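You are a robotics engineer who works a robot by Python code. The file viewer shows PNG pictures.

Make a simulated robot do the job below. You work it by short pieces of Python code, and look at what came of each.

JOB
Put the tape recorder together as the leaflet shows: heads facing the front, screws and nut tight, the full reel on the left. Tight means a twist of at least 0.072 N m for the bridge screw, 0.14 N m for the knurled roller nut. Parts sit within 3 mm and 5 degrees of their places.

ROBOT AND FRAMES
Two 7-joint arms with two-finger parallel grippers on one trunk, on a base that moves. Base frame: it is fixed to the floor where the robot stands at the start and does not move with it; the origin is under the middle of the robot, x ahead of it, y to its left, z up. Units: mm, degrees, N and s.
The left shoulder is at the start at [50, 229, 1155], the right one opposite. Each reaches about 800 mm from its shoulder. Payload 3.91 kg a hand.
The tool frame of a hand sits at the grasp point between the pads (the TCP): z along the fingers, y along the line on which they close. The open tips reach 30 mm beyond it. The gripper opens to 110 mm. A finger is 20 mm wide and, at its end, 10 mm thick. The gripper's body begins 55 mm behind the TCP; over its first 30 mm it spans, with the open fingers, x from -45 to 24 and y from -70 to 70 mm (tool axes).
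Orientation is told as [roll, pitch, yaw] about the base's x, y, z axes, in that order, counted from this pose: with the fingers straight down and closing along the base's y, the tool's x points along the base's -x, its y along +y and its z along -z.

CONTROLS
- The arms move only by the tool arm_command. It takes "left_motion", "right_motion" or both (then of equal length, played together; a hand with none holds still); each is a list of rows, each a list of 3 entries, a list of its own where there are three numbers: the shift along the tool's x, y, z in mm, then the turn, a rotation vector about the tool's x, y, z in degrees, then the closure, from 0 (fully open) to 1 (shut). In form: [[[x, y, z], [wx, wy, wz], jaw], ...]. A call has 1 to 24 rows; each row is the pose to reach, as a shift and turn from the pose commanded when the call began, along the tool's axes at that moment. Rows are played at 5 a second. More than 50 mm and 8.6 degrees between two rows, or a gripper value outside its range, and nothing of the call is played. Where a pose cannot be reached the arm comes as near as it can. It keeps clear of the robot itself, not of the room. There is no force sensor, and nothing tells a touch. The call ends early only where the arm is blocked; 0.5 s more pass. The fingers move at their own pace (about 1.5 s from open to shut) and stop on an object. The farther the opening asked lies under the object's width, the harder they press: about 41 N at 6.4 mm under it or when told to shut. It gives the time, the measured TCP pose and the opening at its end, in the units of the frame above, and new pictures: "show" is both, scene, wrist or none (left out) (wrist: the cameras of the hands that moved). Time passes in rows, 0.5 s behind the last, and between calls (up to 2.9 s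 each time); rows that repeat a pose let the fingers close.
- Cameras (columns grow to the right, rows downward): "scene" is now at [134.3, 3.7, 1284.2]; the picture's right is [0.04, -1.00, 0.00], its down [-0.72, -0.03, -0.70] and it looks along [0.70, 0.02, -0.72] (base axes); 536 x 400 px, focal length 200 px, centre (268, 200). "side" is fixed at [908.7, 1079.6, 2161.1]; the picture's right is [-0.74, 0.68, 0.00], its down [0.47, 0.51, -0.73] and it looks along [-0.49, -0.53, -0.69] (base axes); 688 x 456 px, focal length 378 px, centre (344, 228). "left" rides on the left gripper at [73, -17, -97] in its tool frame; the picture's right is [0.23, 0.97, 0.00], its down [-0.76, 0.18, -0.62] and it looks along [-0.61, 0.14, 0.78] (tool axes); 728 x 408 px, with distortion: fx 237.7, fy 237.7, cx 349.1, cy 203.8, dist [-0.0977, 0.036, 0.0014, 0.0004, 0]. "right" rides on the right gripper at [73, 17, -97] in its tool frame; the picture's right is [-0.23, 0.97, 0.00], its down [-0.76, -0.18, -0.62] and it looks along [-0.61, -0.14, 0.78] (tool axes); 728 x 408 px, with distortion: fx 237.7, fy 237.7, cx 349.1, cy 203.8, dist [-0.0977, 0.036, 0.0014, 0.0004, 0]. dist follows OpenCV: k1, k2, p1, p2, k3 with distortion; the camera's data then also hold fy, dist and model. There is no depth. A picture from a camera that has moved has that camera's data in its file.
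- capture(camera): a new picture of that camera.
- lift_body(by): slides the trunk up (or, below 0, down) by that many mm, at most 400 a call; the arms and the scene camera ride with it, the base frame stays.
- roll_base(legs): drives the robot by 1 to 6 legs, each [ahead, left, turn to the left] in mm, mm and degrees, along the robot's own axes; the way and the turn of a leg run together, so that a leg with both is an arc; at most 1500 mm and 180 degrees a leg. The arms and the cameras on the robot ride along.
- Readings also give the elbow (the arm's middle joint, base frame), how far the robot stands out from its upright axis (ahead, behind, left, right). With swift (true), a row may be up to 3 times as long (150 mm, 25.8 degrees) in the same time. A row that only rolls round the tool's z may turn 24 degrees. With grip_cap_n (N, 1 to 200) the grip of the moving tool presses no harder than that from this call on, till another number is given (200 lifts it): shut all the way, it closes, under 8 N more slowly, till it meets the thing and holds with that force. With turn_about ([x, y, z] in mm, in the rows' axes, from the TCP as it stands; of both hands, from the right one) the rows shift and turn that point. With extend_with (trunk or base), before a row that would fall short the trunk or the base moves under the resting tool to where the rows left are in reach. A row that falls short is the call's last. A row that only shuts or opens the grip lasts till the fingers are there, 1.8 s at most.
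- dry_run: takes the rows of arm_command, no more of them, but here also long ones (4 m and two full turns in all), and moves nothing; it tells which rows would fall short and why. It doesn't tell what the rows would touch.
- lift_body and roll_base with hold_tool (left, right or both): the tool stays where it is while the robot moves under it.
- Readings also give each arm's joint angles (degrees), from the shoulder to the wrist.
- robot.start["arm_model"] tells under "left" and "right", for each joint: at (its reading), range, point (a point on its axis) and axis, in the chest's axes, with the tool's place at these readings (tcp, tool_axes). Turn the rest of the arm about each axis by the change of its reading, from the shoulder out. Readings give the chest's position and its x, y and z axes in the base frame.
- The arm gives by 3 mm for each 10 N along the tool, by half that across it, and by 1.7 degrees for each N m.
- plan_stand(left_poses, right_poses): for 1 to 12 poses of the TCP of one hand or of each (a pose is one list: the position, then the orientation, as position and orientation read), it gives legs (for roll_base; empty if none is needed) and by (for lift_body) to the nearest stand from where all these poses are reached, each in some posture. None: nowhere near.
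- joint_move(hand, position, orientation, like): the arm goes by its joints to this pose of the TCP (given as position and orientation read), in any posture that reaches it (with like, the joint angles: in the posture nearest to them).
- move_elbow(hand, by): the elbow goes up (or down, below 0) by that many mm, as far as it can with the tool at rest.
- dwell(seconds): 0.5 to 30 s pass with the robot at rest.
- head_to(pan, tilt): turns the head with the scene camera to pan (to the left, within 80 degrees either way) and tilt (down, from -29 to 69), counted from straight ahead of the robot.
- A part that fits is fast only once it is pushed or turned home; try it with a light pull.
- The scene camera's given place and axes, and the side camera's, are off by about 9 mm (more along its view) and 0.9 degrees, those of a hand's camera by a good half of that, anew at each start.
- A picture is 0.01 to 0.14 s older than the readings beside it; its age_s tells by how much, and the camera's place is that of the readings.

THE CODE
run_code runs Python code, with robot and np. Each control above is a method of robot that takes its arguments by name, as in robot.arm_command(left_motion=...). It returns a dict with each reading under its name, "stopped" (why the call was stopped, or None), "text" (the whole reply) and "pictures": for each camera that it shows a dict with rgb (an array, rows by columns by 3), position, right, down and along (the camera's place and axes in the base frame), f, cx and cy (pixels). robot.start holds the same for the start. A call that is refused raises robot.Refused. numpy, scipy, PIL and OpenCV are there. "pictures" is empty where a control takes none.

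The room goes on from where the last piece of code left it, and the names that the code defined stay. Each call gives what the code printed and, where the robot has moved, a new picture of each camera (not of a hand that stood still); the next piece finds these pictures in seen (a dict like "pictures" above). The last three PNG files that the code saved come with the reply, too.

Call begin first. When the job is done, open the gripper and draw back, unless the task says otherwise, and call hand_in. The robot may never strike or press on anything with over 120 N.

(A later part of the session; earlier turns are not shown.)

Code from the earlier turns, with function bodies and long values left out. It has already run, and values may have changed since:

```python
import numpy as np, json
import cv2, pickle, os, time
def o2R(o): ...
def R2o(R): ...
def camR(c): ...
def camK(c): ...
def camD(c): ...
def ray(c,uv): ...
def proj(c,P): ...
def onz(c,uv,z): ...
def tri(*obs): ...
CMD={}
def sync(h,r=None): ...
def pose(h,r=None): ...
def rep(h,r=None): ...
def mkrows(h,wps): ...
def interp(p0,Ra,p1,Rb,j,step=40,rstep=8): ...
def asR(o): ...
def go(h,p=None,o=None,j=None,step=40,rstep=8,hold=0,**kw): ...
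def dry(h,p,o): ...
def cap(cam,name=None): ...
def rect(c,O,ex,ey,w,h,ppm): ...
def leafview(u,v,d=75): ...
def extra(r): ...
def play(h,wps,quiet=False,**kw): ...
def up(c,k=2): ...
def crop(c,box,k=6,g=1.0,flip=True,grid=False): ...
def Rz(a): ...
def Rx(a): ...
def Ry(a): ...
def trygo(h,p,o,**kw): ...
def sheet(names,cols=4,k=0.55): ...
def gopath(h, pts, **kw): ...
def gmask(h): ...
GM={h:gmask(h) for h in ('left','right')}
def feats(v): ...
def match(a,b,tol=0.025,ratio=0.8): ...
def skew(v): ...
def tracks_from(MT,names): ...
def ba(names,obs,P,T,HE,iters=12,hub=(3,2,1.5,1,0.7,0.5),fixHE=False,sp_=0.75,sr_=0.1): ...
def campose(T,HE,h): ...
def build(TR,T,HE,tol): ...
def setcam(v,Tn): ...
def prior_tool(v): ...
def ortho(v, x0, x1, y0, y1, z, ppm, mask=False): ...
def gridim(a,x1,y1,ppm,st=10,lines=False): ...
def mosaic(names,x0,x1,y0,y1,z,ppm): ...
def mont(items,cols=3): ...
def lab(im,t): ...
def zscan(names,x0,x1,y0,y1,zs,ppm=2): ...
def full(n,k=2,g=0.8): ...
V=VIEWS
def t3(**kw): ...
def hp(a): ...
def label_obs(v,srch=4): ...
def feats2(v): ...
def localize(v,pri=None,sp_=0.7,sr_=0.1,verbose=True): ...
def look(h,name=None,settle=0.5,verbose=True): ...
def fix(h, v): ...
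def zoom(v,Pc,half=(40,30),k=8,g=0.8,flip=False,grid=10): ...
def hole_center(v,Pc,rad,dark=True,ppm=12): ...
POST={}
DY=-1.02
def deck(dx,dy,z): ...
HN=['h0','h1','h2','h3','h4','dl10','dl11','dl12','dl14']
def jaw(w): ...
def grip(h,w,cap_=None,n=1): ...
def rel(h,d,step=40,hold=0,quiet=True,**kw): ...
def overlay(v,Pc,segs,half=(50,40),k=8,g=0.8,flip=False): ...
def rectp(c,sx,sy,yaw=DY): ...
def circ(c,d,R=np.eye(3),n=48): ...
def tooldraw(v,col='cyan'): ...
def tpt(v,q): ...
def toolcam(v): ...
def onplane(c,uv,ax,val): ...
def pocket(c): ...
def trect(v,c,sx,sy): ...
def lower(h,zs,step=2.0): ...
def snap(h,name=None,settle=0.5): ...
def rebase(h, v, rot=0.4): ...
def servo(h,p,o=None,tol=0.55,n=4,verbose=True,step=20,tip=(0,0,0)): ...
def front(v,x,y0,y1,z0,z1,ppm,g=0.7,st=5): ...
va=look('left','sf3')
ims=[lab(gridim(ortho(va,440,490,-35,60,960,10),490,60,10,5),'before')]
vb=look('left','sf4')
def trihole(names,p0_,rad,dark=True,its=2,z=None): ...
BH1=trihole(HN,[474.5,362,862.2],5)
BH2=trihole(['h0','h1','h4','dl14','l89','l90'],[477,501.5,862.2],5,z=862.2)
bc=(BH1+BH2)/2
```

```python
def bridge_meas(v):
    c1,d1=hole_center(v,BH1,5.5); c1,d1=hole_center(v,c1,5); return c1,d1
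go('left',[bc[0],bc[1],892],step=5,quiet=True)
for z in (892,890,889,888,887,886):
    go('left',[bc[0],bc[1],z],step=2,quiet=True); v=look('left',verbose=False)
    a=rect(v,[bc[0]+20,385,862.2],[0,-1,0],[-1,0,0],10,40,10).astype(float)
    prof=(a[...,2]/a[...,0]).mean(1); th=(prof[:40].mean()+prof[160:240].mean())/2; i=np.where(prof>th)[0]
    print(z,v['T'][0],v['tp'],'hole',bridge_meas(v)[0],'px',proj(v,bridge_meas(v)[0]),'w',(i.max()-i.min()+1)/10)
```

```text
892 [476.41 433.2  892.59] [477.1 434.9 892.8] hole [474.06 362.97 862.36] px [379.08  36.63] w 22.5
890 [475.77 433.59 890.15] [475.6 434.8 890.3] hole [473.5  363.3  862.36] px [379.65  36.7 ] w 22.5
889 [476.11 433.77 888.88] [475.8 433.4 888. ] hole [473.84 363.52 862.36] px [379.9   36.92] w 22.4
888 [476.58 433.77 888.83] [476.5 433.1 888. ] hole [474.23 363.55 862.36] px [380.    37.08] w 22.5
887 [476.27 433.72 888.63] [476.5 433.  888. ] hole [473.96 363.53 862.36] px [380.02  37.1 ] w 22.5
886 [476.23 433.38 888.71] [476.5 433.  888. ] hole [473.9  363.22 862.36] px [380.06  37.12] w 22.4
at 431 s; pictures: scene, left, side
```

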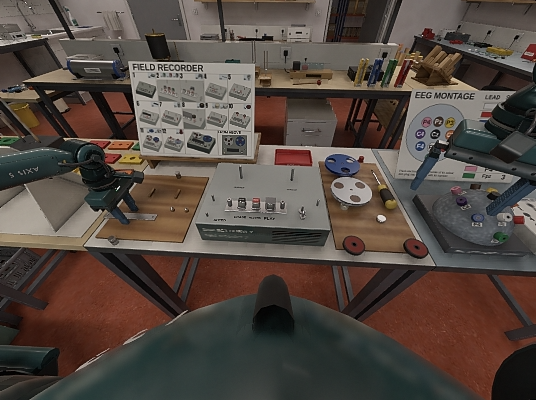

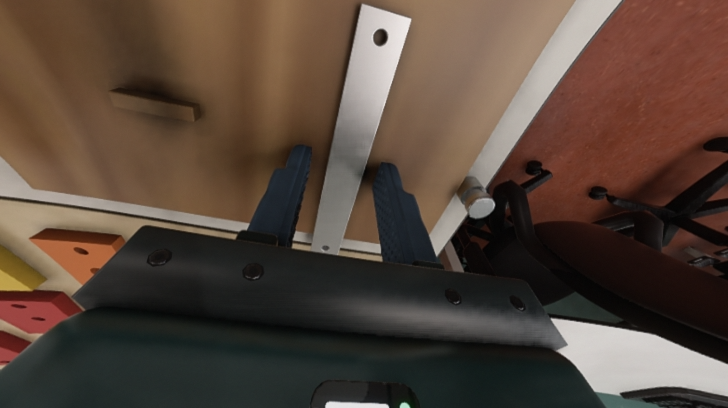

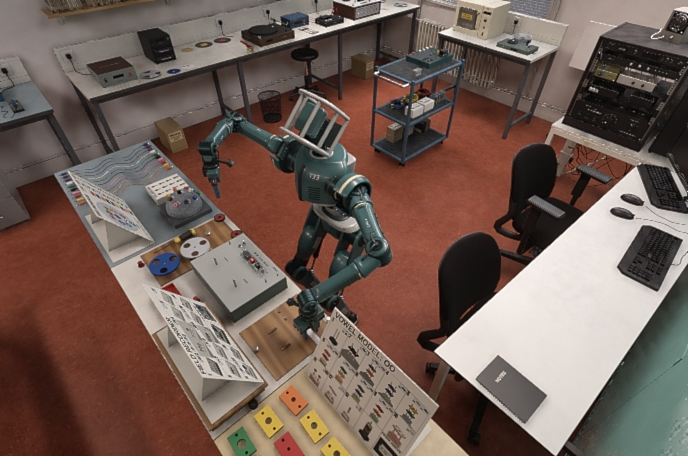

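```python
go('left',[bc[0]-0.7,bc[1],889.2],step=2,quiet=True)
grip('left',0,30,n=3); vg=look('left')
rel('left',[0,0,12],step=4); v=look('left')
tc=toolcam(v)
def inhand_hole(v,q,rad=5):
    tc=toolcam(v); tc['rgb']=v['rgb']
    q=np.array(q,float)
    for i in range(2):
        a=rect(tc,[q[0]-rad,q[1]-rad,q[2]],[0,1,0],[1,0,0],2*rad,2*rad,12).astype(float).mean(2)
        yy,xx=np.mgrid[:a.shape[0],:a.shape[1]]; rr=np.hypot(yy-rad*12,xx-rad*12)/12
        lo=np.median(a[rr<1.5]); hi=np.median(a[(rr<rad)&(rr>rad*0.8)]); w=np.clip(((lo+hi)/2-a)/(hi-lo)*2+0.5,0,1)*(rr<rad)
        q=np.array([q[0]-rad+(w*yy).sum()/w.sum()/12,q[1]-rad+(w*xx).sum()/w.sum()/12,q[2]])
    return q,2*np.sqrt(w.sum()/np.pi)/12
print(inhand_hole(vg,[70,0,26.5]),inhand_hole(v,[70,0,26.5]))
def toolortho(v,x0,x1,y0,y1,z,ppm):
    tc=toolcam(v); a=rect(tc,[x1,y1,z],[0,-1,0],[-1,0,0],y1-y0,x1-x0,ppm); return lab(gridim(a,x1,y1,ppm,5),v['name'])
mont([toolortho(x,-85,85,-18,18,26.5,7) for x in (vg,v)],2).save('a.png')
```

```text
l1032: 11 feats (5 ok), 0 labels []; tcp [475.05 434.31 888.86] o [ 0.03  0.17 88.96] d=[-0.1  -0.11  0.06 -0.01  0.06  0.06] sd=[0.69 0.68 0.69] vs cmd [ 0.7   1.11 -0.34]
l1033: 13 feats (7 ok), 0 labels []; tcp [475.19 433.46 901.59] o [ 0.02  0.18 88.92] d=[ 0.47 -0.47 -0.1  -0.06  0.07  0.01] sd=[0.58 0.57 0.5 ] vs cmd [0.84 0.25 0.39]
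(array([69.99,  0.14, 26.5 ]), np.float64(6.328576870122929)) (array([70.  ,  0.13, 26.5 ]), np.float64(6.246869836636155))
at 435 s; pictures: scene, left, side, a.png
```

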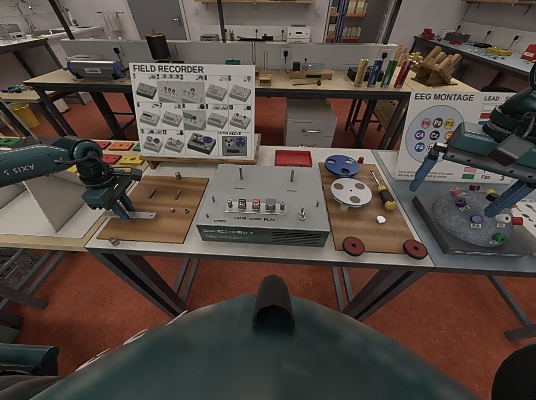

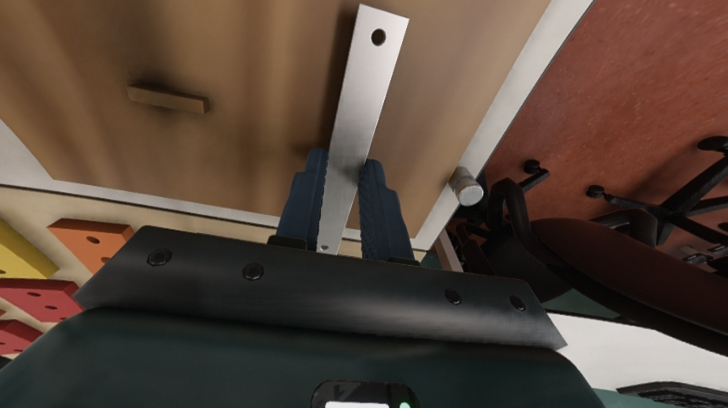

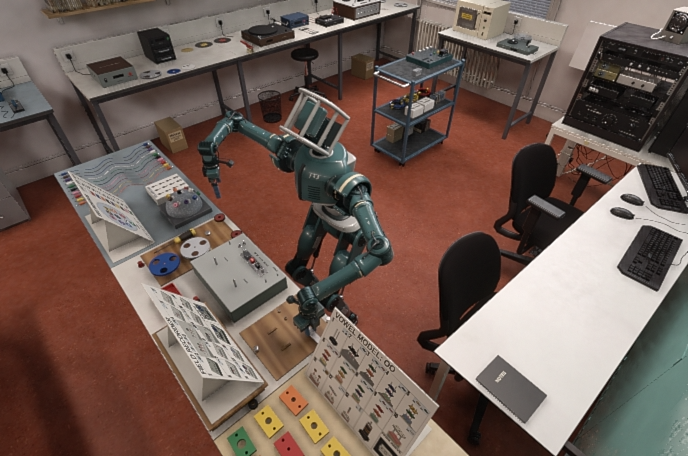

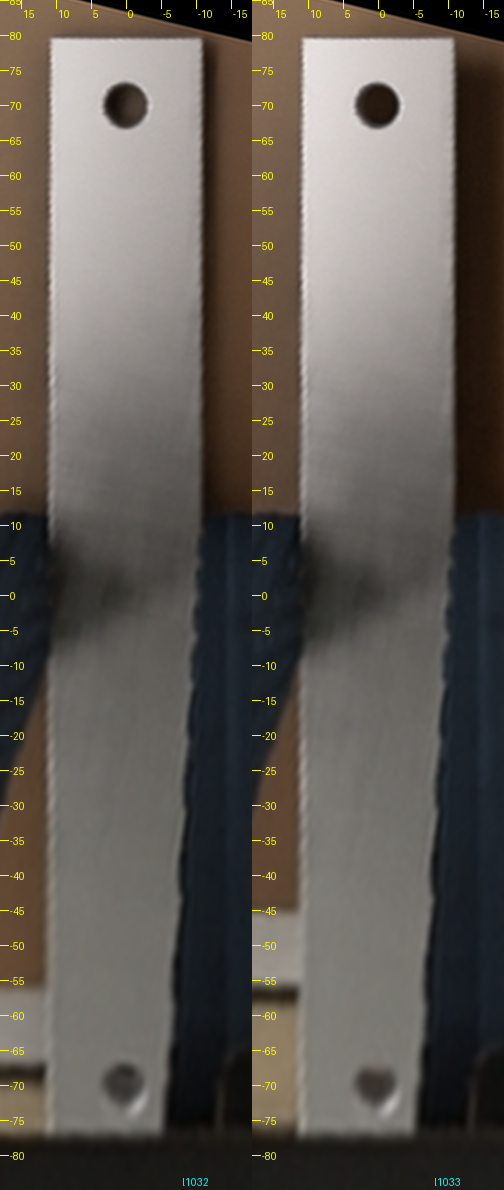

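```python
go('left',[475,410,935],step=15,quiet=True); go('left',[470,350,1020],step=25,quiet=True)
pm=(POST['L']+POST['R'])/2
go('left',[pm[0],pm[1],1020],[0,0,90+DY],step=30,quiet=True)
v=look('left'); rebase('left',v); print(inhand_hole(v,[70,0,26.5]))
v=servo('left',[pm[0]+0.15,pm[1],993],[0,0,90+DY],tol=0.5,step=8)
print('holes',tpt(v,[70,0.13,30]),tpt(v,[-69.9,0.3,30]),'posts',POST)
overlay(v,POST['R'],[(circ(POST['R'],4.3),'red'),(circ(POST['R'],11.4),'red')],(40,25),12).save('a.png')
```

```text
l1034: 98 feats (85 ok), 6 labels [0.  0.  0.1 0.1 0.  0. ]; tcp [ 464.03   46.06 1020.61] o [ 0.01  0.15 88.85] d=[ 0.45 -0.29  0.47 -0.01 -0.03 -0.  ] sd=[0.1  0.1  0.15] vs cmd [0.75 0.39 0.61]
(array([69.97,  0.01, 26.5 ]), np.float64(6.342491797992079))
 l1035 err [-0.07  0.69  0.99] rerr [-0.2   0.01 -0.1 ] sd [0.08 0.08 0.13] open 21.1
 l1036 err [-0.96 -0.78 -0.48] rerr [-0.16  0.02 -0.12] sd [0.07 0.08 0.13] open 21.1
 l1037 err [ 1.06  0.31 -0.61] rerr [-0.2   0.05 -0.11] sd [0.07 0.08 0.13] open 21.1
 l1038 err [0.09 0.3  0.29] rerr [-0.19  0.01 -0.1 ] sd [0.08 0.08 0.13] open 21.1
holes [462.   -24.11 963.53] [464.58 115.77 963.06] posts {'L': array([464.52, 115.51, 960.25]), 'R': array([462.04, -24.16, 960.43])}
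at 446 s; pictures: scene, left, side, a.png
```

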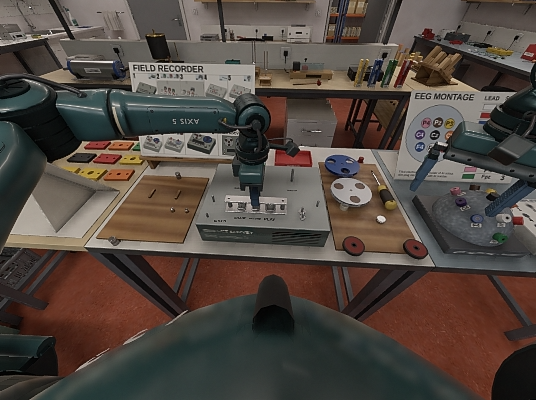

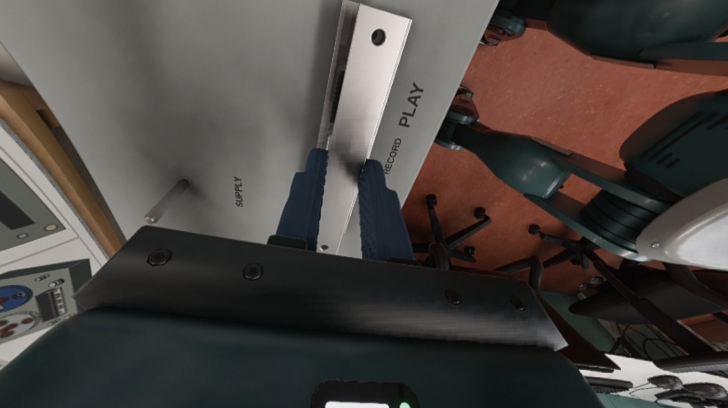

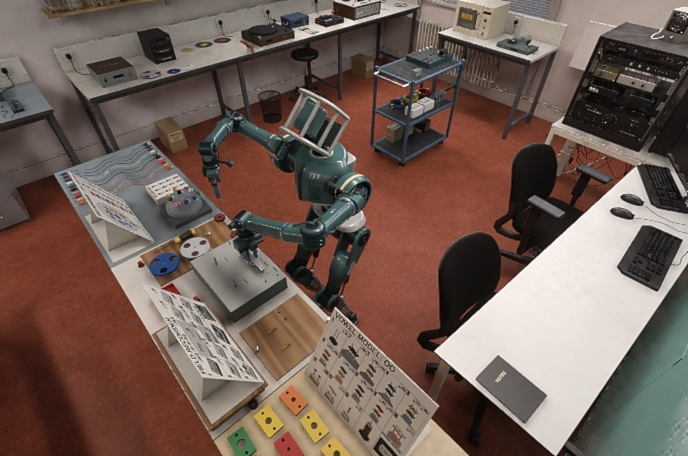

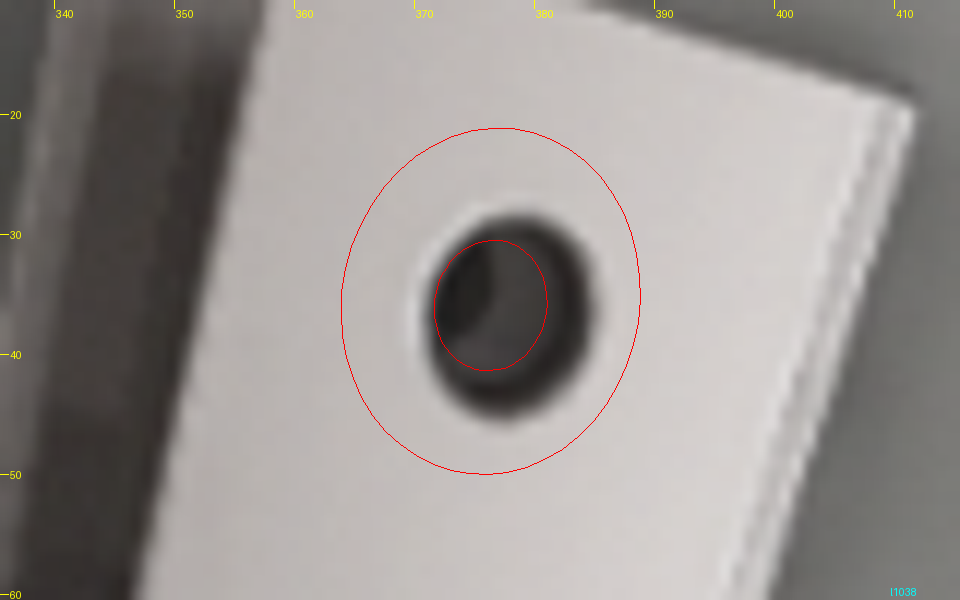

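```python
v=lower('left',[991,989.8]); print('holes',tpt(v,[70,0.0,30]),tpt(v,[-69.9,0.3,30]))
grip('left',34,n=2); rel('left',[0,0,25],step=8)
go('left',[458,45,1015],j=jaw(90),quiet=True); va=look('left','b1')
go('left',[458,175,1015],quiet=True); vb=look('left','b2')
ims=[]
for x,k in ((va,'R'),(vb,'L')):
    q=POST[k]+[0,0,3.6]; c,d=hole_center(x,q,5); print(k,c-q,d)
    ims.append(overlay(x,POST[k],[(circ(POST[k],4.3),'red')],(30,22),12))
mont(ims,2).save('a.png')
```

```text
l1039 cmd z 991: tcp [463.61  45.99 991.81] d [0.1  0.01 0.81] rerr [-0.19  0.   -0.11] open 21.1
 l1040 cmd z 989.8: tcp [463.62  46.   991.84] d [0.11 0.02 2.04] rerr [-0.2  0.  -0.1] open 21.1
holes [462.26 -24.09 962.09] [464.68 115.78 961.59]
b1: 97 feats (80 ok), 7 labels [0.1 0.1 0.1 0.  0.1 0.  0.1]; tcp [ 457.48   45.91 1015.03] o [-0.08  0.25 88.85] d=[ 0.55 -0.42  0.35  0.03  0.02  0.01] sd=[0.1  0.1  0.19] vs cmd [-0.52  0.91  0.03]
b2: 54 feats (40 ok), 3 labels [0.  0.1 0.1]; tcp [ 458.33  175.08 1012.99] o [-0.02  0.26 88.86] d=[ 0.95 -0.28  0.56  0.07 -0.04  0.08] sd=[0.11 0.09 0.18] vs cmd [ 0.33  0.08 -2.01]
R [-0.14  0.18  0.  ] 6.073729746814802
L [-0.05  0.28  0.  ] 6.181639308005518
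at 453 s; pictures: scene, left, side, a.png
```

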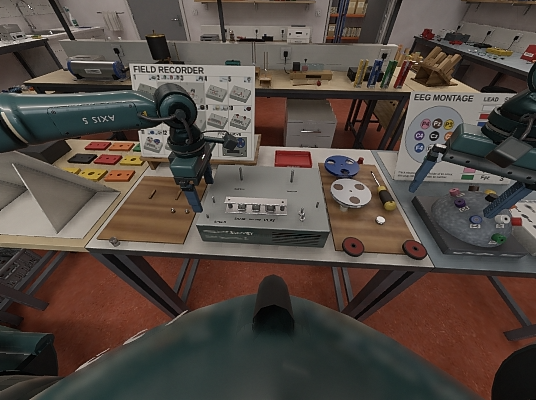

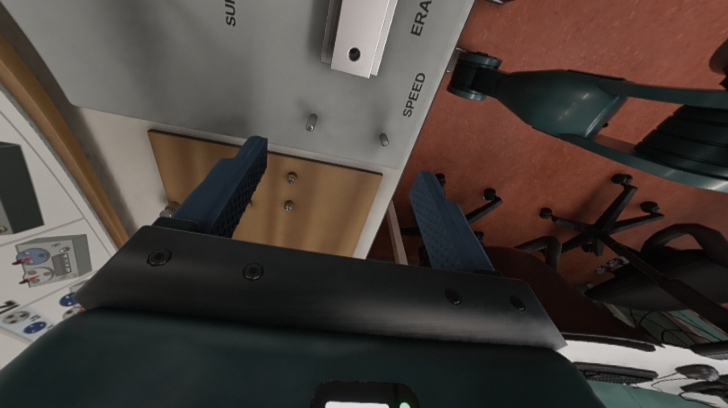

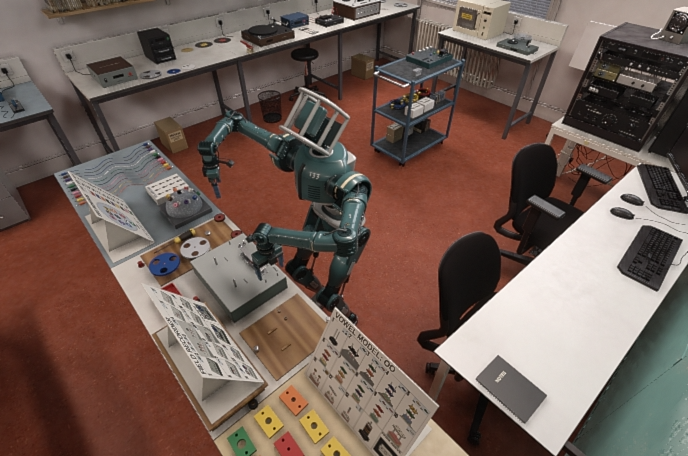

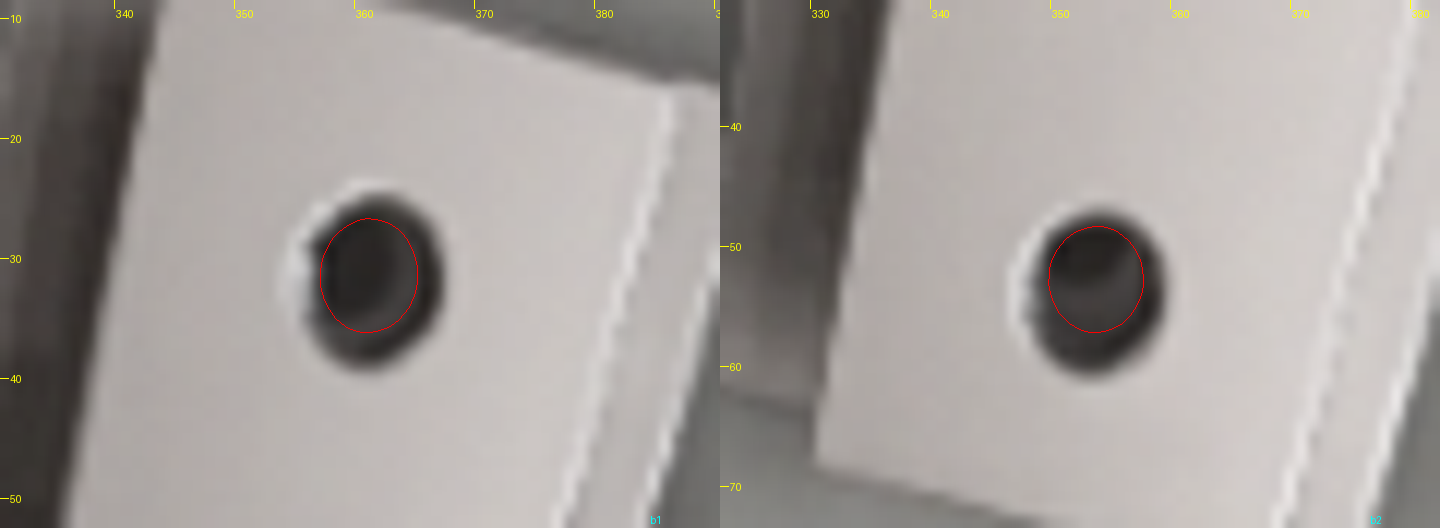

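```python
go('left',[460,110,1030],[0,0,0],quiet=True); vc=look('left','b3')
go('left',[455,110,1005],[0,-45,0],quiet=True); vd=look('left','b4')
go('left',[455,10,1005],[0,-45,0],quiet=True); ve=look('left','b5')
go('left',[470,0,1030],[0,0,0],quiet=True); vf=look('left','b6')
BN=['b1','b2','b3','b4','b5','b6']
hl=trihole(BN,POST['L']+[0,0,4],5); hr=trihole(BN,POST['R']+[0,0,4],5)
mont([front('b4',458,55,135,930,975,18),front('b5',458,-40,40,930,975,18)],1).save('a.png')
```

```text
b3: 190 feats (156 ok), 12 labels [0.1 0.  0.  0.1 0.  0.2 0.1 0.  0.1 0.1 0.1 0.1]; tcp [ 460.39  108.89 1029.93] o [-0.03  0.21  0.02] d=[ 0.23 -1.04  0.5  -0.01  0.03  0.01] sd=[0.09 0.06 0.11] vs cmd [ 0.39 -1.11 -0.07]
b4: 336 feats (249 ok), 3 labels [0.3 0.2 0.1]; tcp [ 454.27  109.55 1005.55] o [  0.1  -45.03   0.03] d=[-0.28 -0.68  0.69 -0.06 -0.04 -0.02] sd=[0.1  0.05 0.12] vs cmd [-0.73 -0.45  0.55]
b5: 263 feats (179 ok), 8 labels [0.2 0.3 0.1 0.1 0.1 0.1 0.3 0.3]; tcp [ 453.22   10.79 1005.45] o [  0.18 -44.99  -0.07] d=[ 0.93 -0.94 -0.3  -0.01 -0.01 -0.09] sd=[0.07 0.06 0.08] vs cmd [-1.78  0.79  0.45]
b6: 175 feats (151 ok), 9 labels [0.1 0.1 0.1 0.1 0.1 0.  0.  0.1 0.1]; tcp [ 470.39   -0.56 1029.97] o [-0.31 -0.09  0.03] d=[ 0.4  -0.51  0.36 -0.03  0.08  0.06] sd=[0.07 0.07 0.14] vs cmd [ 0.39 -0.56 -0.03]
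[464.53 115.69 965.33] [0.14 0.04 0.29 0.03 0.25 0.11] dia 5.6168472718139935
[462.13 -23.83 965.47] [0.24 0.14 0.31 0.07 0.12] dia 5.5415036162109
at 462 s; pictures: scene, left, side, a.png
```

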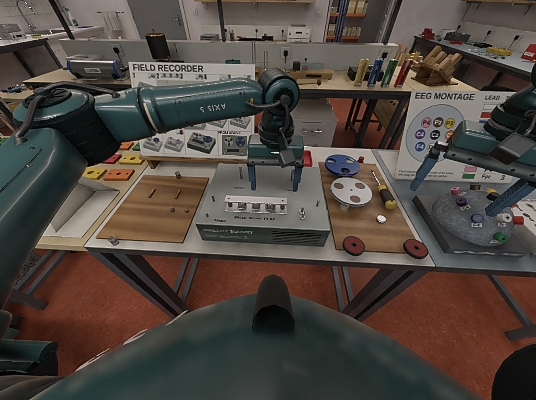

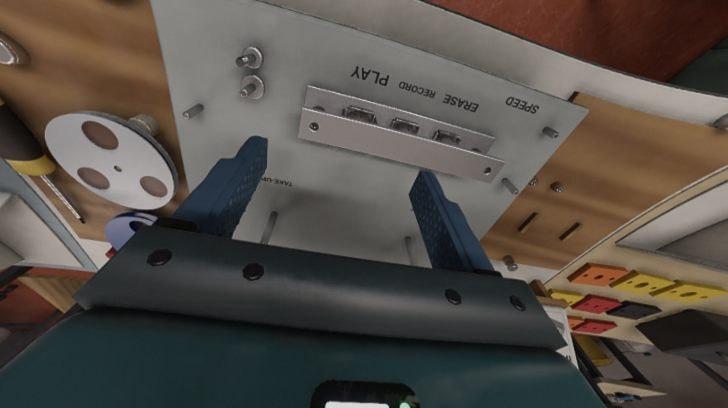

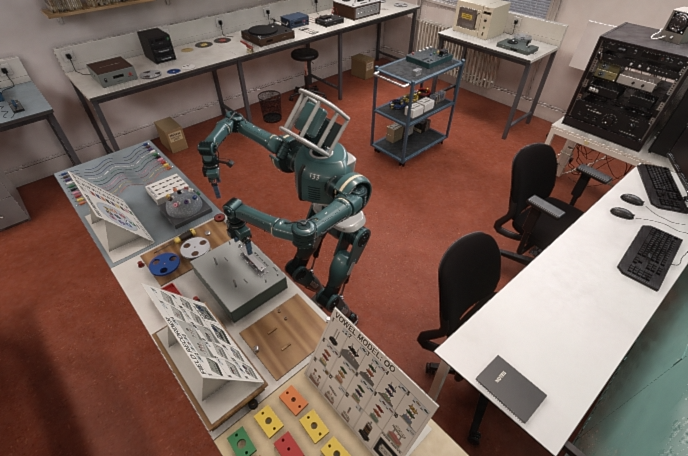

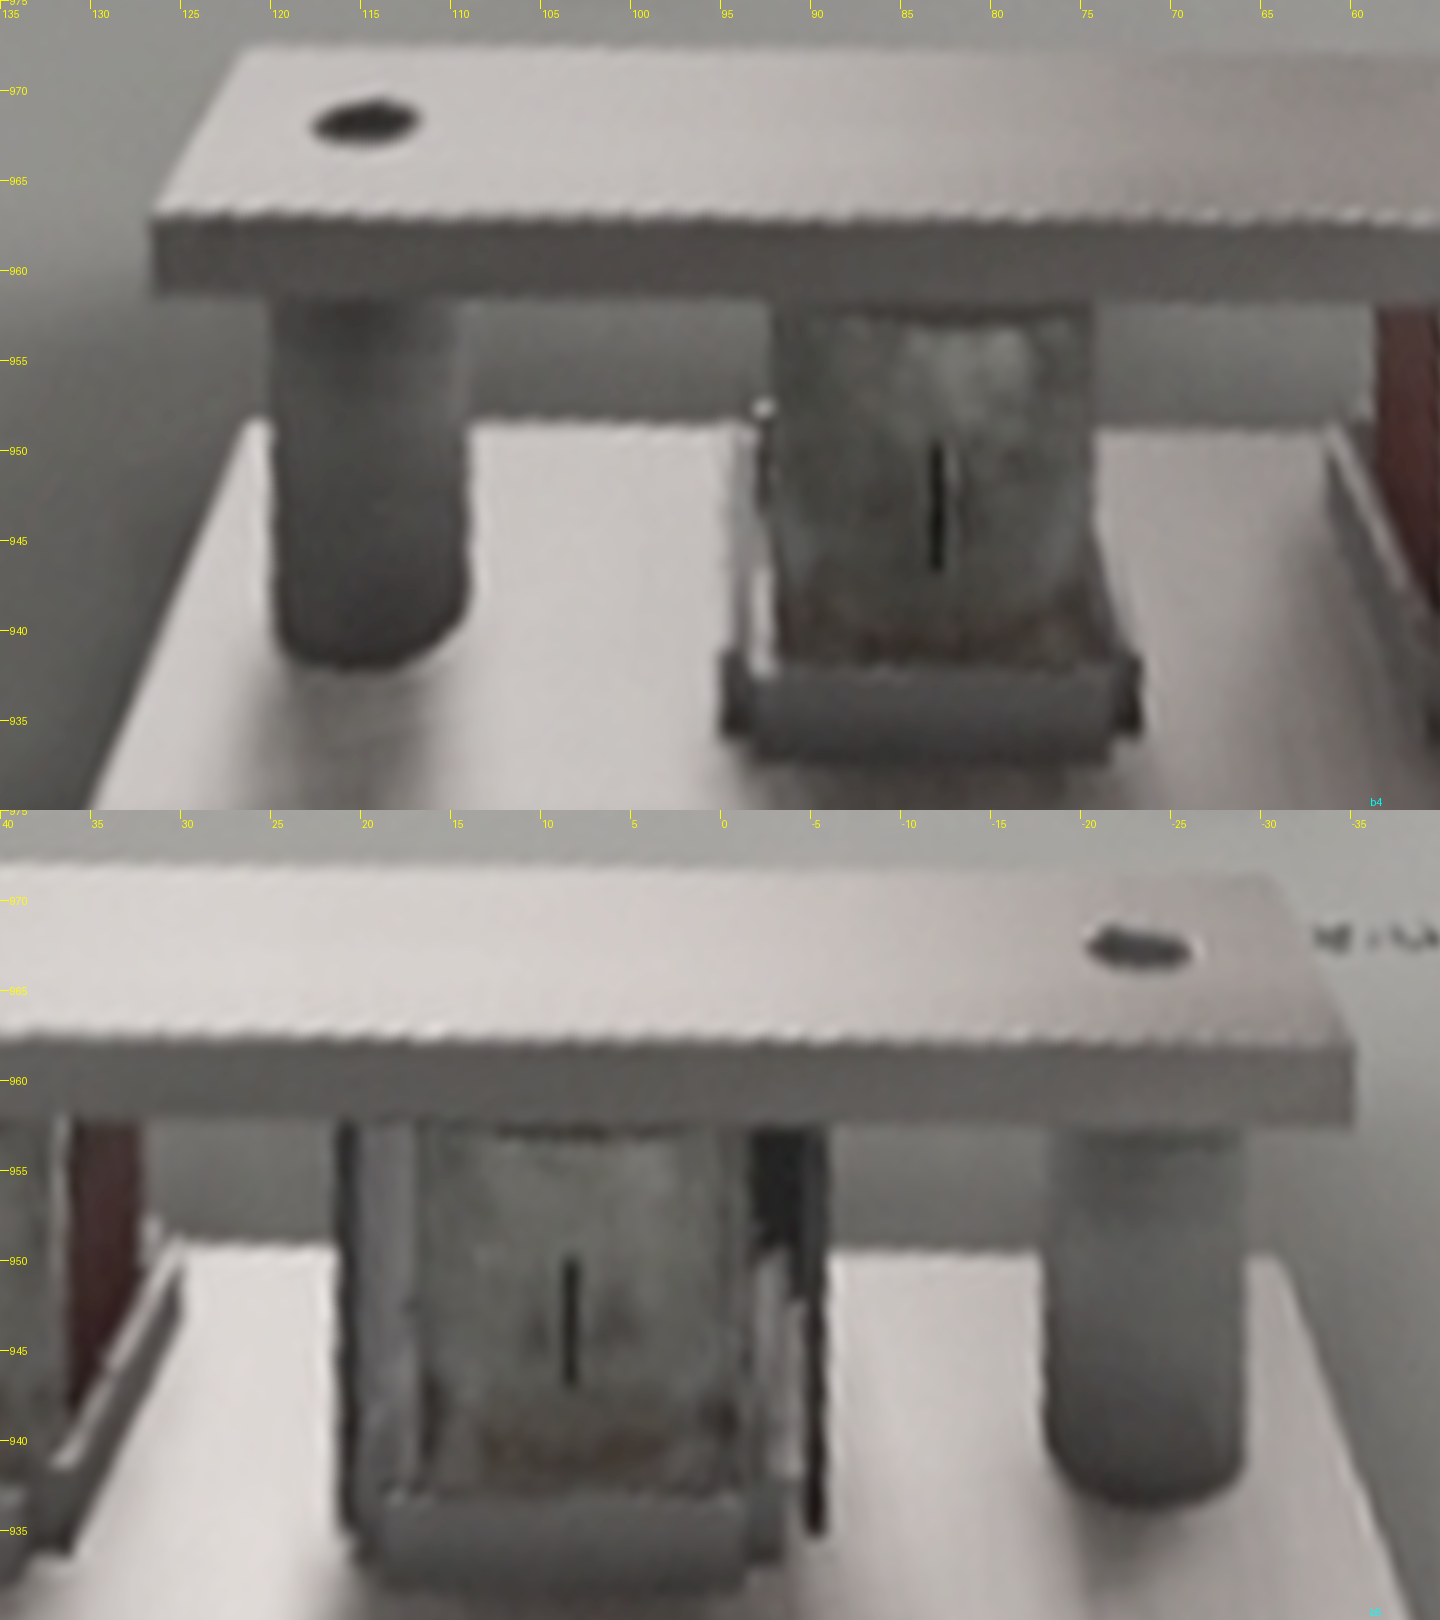

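```python
TIP=31.4
go('left',[470,280,1030],[0,0,0],j=jaw(60),quiet=True)
go('left',[500,305,940],[0,0,10],quiet=True); look('left','k0')
go('left',[505,305,925],[0,-45,10],quiet=True); look('left','k1')
go('left',[495,300,950],[0,0,10],quiet=True)
go('left',[495,300,960],[0,0,90],quiet=True); look('left','k2')
go('left',[480,290,960],[0,0,179],quiet=True)
go('left',[480,290,920],[0,0,179],quiet=True); look('left','k3')
ims=[]
for n in ('k0','k1','k2','k3'):
    for q in ([505.8,314,866],[505,270,866]): ims.append(zoom(n,q,(20,20),10,0.7))
mont(ims,4).save('a.png')
```

```text
k0: 2 feats (2 ok), 0 labels []; tcp [498.55 305.3  939.24] o [-0.34 -0.19 10.08] d=[-0.23 -0.15 -0.03 -0.01  0.01  0.02] sd=[0.45 0.59 0.52] vs cmd [-1.45  0.3  -0.76]
k1: 88 feats (48 ok), 0 labels []; tcp [504.59 304.52 924.33] o [ -0.17 -44.84  10.22] d=[-0.18  0.73  0.28  0.01 -0.03 -0.02] sd=[0.39 0.26 0.34] vs cmd [-0.41 -0.48 -0.67]
k2: 20 feats (13 ok), 0 labels []; tcp [494.5  299.46 959.81] o [ 0.06  0.22 89.88] d=[ 0.19  0.04  0.23  0.02 -0.02 -0.01] sd=[0.5  0.47 0.51] vs cmd [-0.5  -0.54 -0.19]
k3: 5 feats (3 ok), 0 labels []; tcp [480.24 289.5  918.98] o [  0.28   0.11 178.83] d=[ 0.01 -0.    0.33  0.03  0.    0.01] sd=[0.3  0.48 0.27] vs cmd [ 0.24 -0.5  -1.02]
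at 477 s; pictures: scene, left, side, a.png
```

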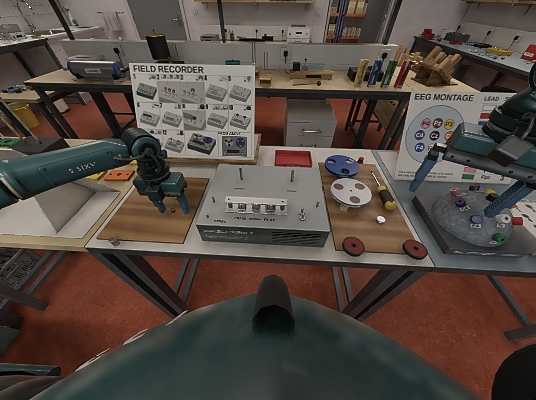

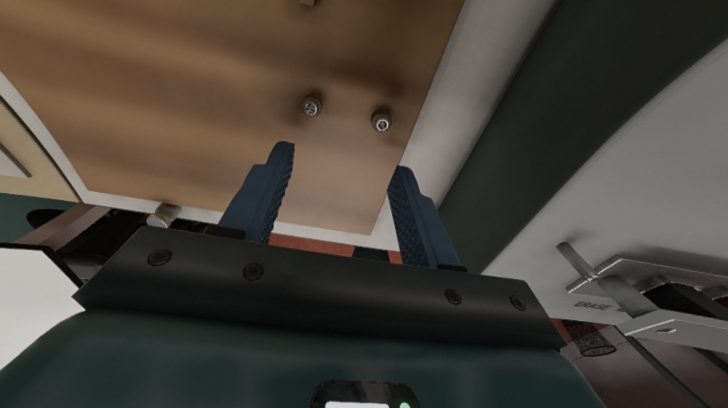

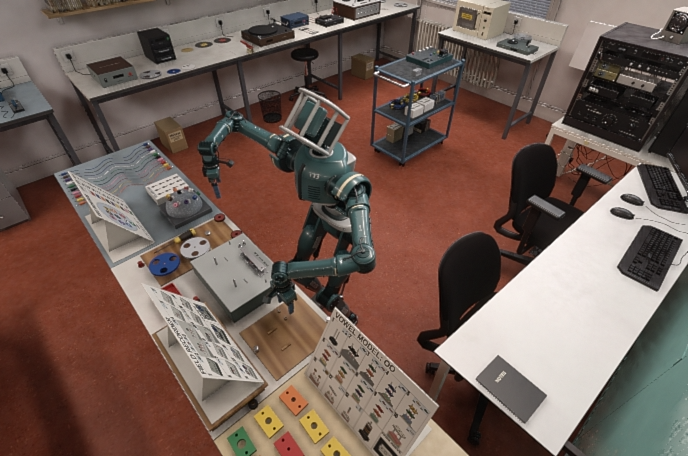

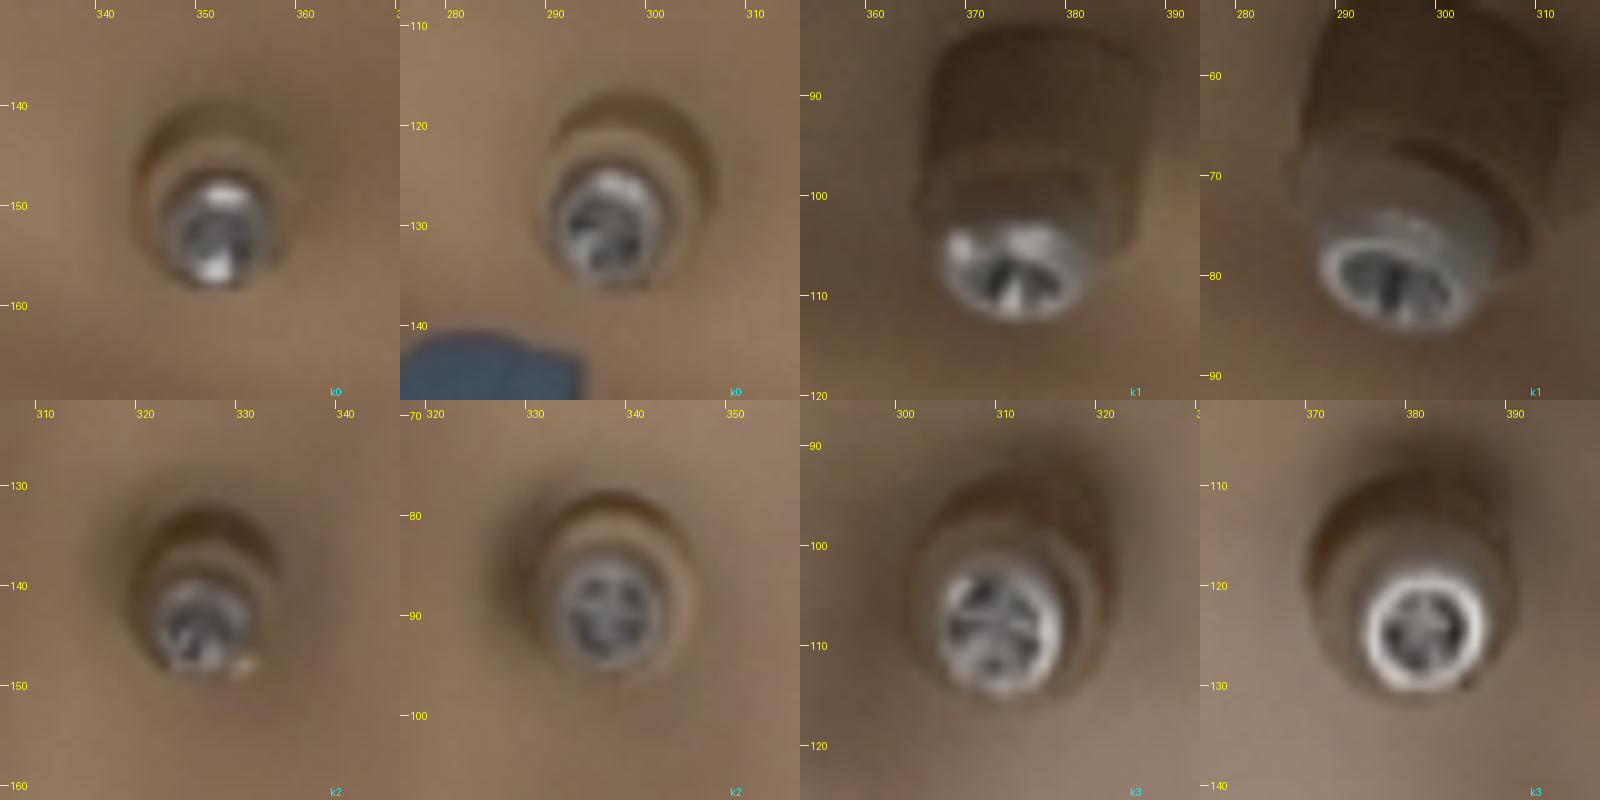

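```python
S1,e=t3(k0=(352.2,152.8),k1=(375,108.6),k2=(326.5,144.4),k3=(310,108.4),h1=(339.5,109.5),h4=(334,110.8)); print(S1,e)
S2,e=t3(k0=(296,130.5),k1=(296,80.8),k2=(338.3,90.2),k3=(382,124.5),h1=(396.7,123),h2=(349,66.4)); print(S2,e)
ims=[]
for n in ('k1','k3','k0'):
    for q in (S1,S2):
        ims.append(overlay(n,q-[0,0,3],[(circ(q,7),'cyan'),(circ([q[0],q[1],866.2],8.4),'yellow'),(circ([q[0],q[1],866.2],12),'red'),(circ([q[0],q[1],857.3],12),'red')],(22,22),11,0.6))
mont(ims,3).save('a.png')
```

```text
[505.88 314.78 869.66] [0.55 0.69 0.41 0.09 0.3  0.18]
[505.23 269.82 869.76] [0.45 0.51 0.18 0.27 0.25 0.33]
at 477 s; pictures: a.png
```

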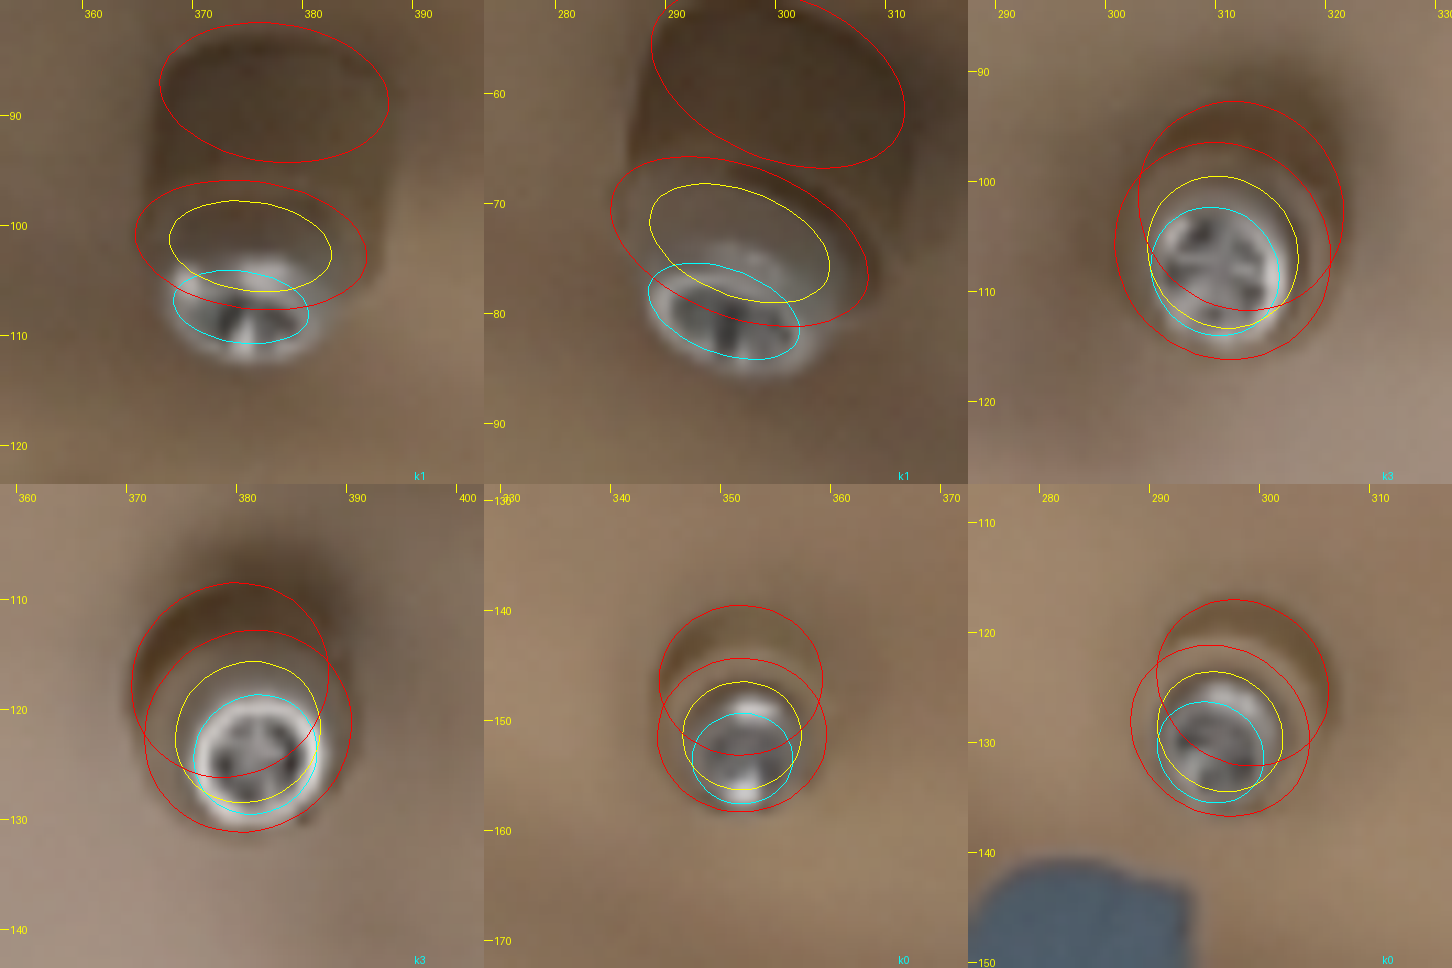

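```python
go('left',[S2[0],S2[1],920],[0,0,179],j=jaw(20),quiet=True,hold=3)
v=servo('left',[S2[0],S2[1],905],[0,0,179],n=2)
def screw_in_tool(v,q0,rad=6.0,show=True):
    # centre of the grey head against the brown wood, on the tool plane z=q0[2]
    tc=toolcam(v); q=np.array(q0,float)
    for i in range(3):
        a=rect(tc,[q[0]-rad,q[1]-rad,q[2]],[0,1,0],[1,0,0],2*rad,2*rad,12).astype(float)+1
        yy,xx=np.mgrid[:a.shape[0],:a.shape[1]]; rr=np.hypot(yy-rad*12,xx-rad*12)/12
        br=cv2.GaussianBlur(a[...,2]/a[...,0],(0,0),3); w=np.clip((br-0.78)/0.12,0,1)*(rr<rad)
        q=np.array([q[0]-rad+(w*yy).sum()/w.sum()/12,q[1]-rad+(w*xx).sum()/w.sum()/12,q[2]])
    return q,2*np.sqrt(w.sum()/np.pi)/12
zt=v['T'][0][2]-869.3; print(screw_in_tool(v,[0,0,zt]))
toolortho(v,-15,15,-20,20,zt,25).save('a.png')
```

```text
l1041 err [ 0.09 -0.94 -1.23] rerr [ 0.13 -0.01  0.18] sd [1. 1. 1.] open 20.3
 l1042 err [-1.04  0.27  1.21] rerr [ 0.1  -0.01  0.21] sd [0.57 0.53 0.67] open 20.3
(array([-0.66,  0.45, 36.91]), np.float64(8.388330457153822))
at 480 s; pictures: scene, left, side, a.png
```

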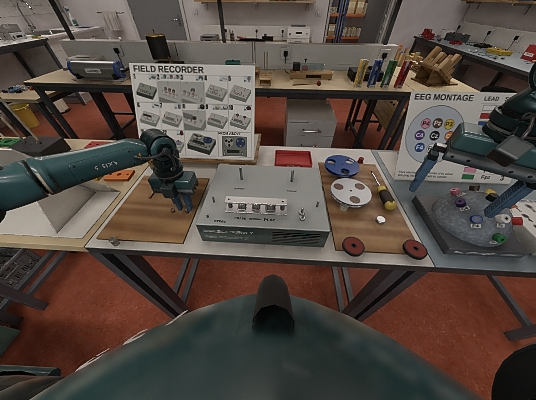

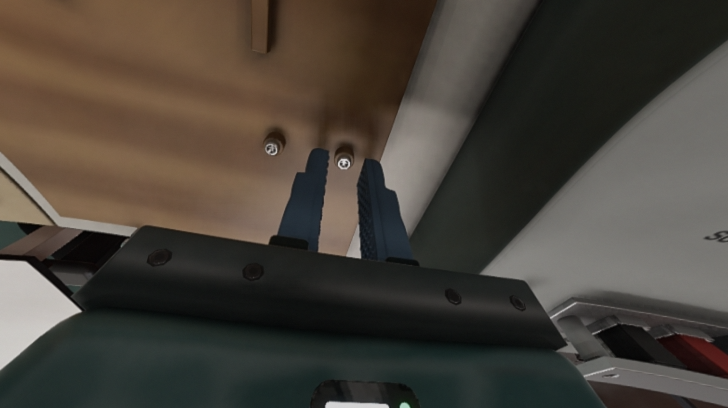

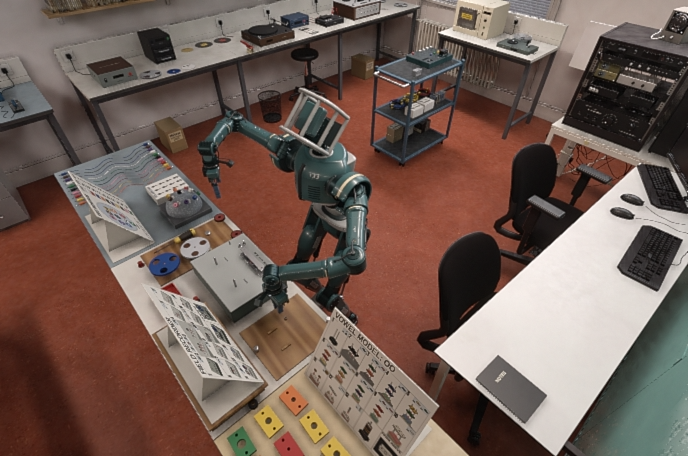

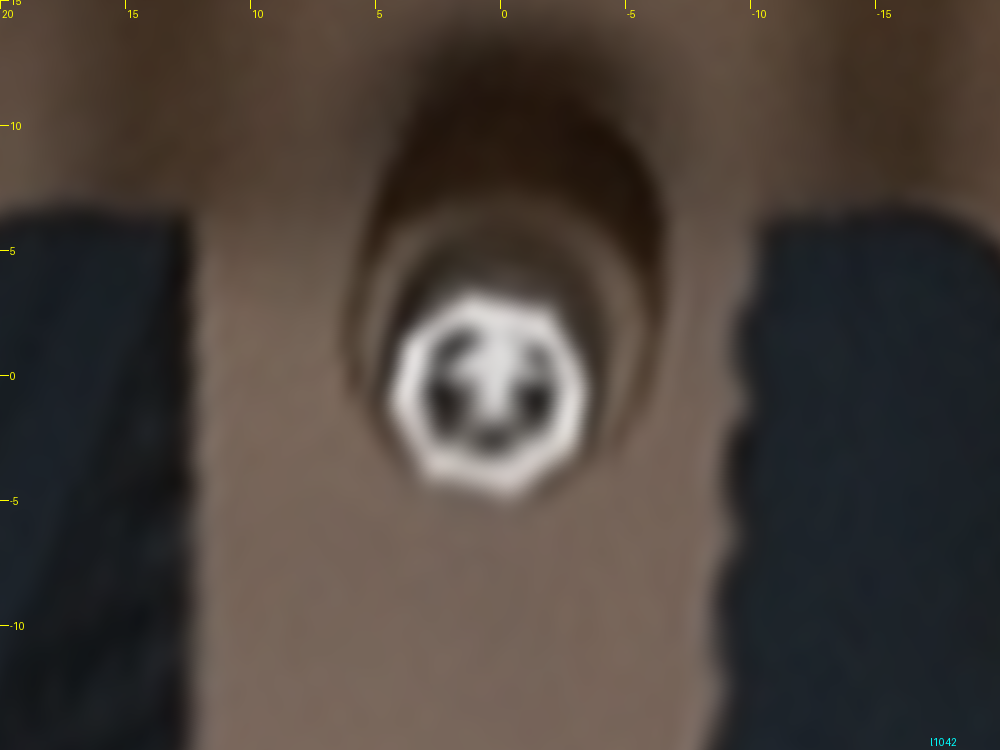

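```python
rel('left',[-0.7,0,-3]); grip('left',11.3,n=2)
ims=[]
for i in range(7):
    v=look('left',verbose=False); q,d=screw_in_tool(v,[0,0,29],5.2); q1,_=screw_in_tool(v,[-0.3,-45,29],6)
    print(CMD['left'][0],v['T'][0],v['open'],q,round(d,1),q1,'sep',np.linalg.norm(q-q1).round(2))
    if i<6: rel('left',[0,0,-1.0])
toolortho(v,-15,15,-20,20,28.5,25).save('a.png')
```

```text
[503.49 270.1  903.21] [503.76 270.78 903.2 ] 11.4 [ 3.16 -1.03 29.  ] 9.0 [  3.79 -43.87  29.  ] sep 42.85
[503.49 270.1  902.21] [503.85 269.54 900.86] 11.4 [ 2.02 -0.57 29.  ] 8.8 [  2.81 -44.28  29.  ] sep 43.71
[503.49 270.1  901.21] [503.67 269.94 901.13] 11.4 [ 2.1  -0.64 29.  ] 8.8 [  2.8  -44.37  29.  ] sep 43.74
[503.49 270.1  900.21] [504.04 269.61 899.49] 11.4 [ 1.37 -0.38 29.  ] 8.7 [  1.73 -44.51  29.  ] sep 44.12
[503.49 270.1  899.21] [503.48 271.11 897.13] 11.4 [ 0.31  1.54 29.  ] 8.7 [  0.86 -44.05  29.  ] sep 45.59
[503.49 270.1  898.21] [503.74 270.9  897.09] 11.4 [ 0.27  1.3  29.  ] 8.7 [  0.83 -44.32  29.  ] sep 45.62
[503.49 270.1  897.21] [504.33 270.28 896.93] 11.4 [-0.39  1.51 29.  ] 8.8 [  0.08 -44.56  29.  ] sep 46.07
at 488 s; pictures: scene, left, side, a.png
```

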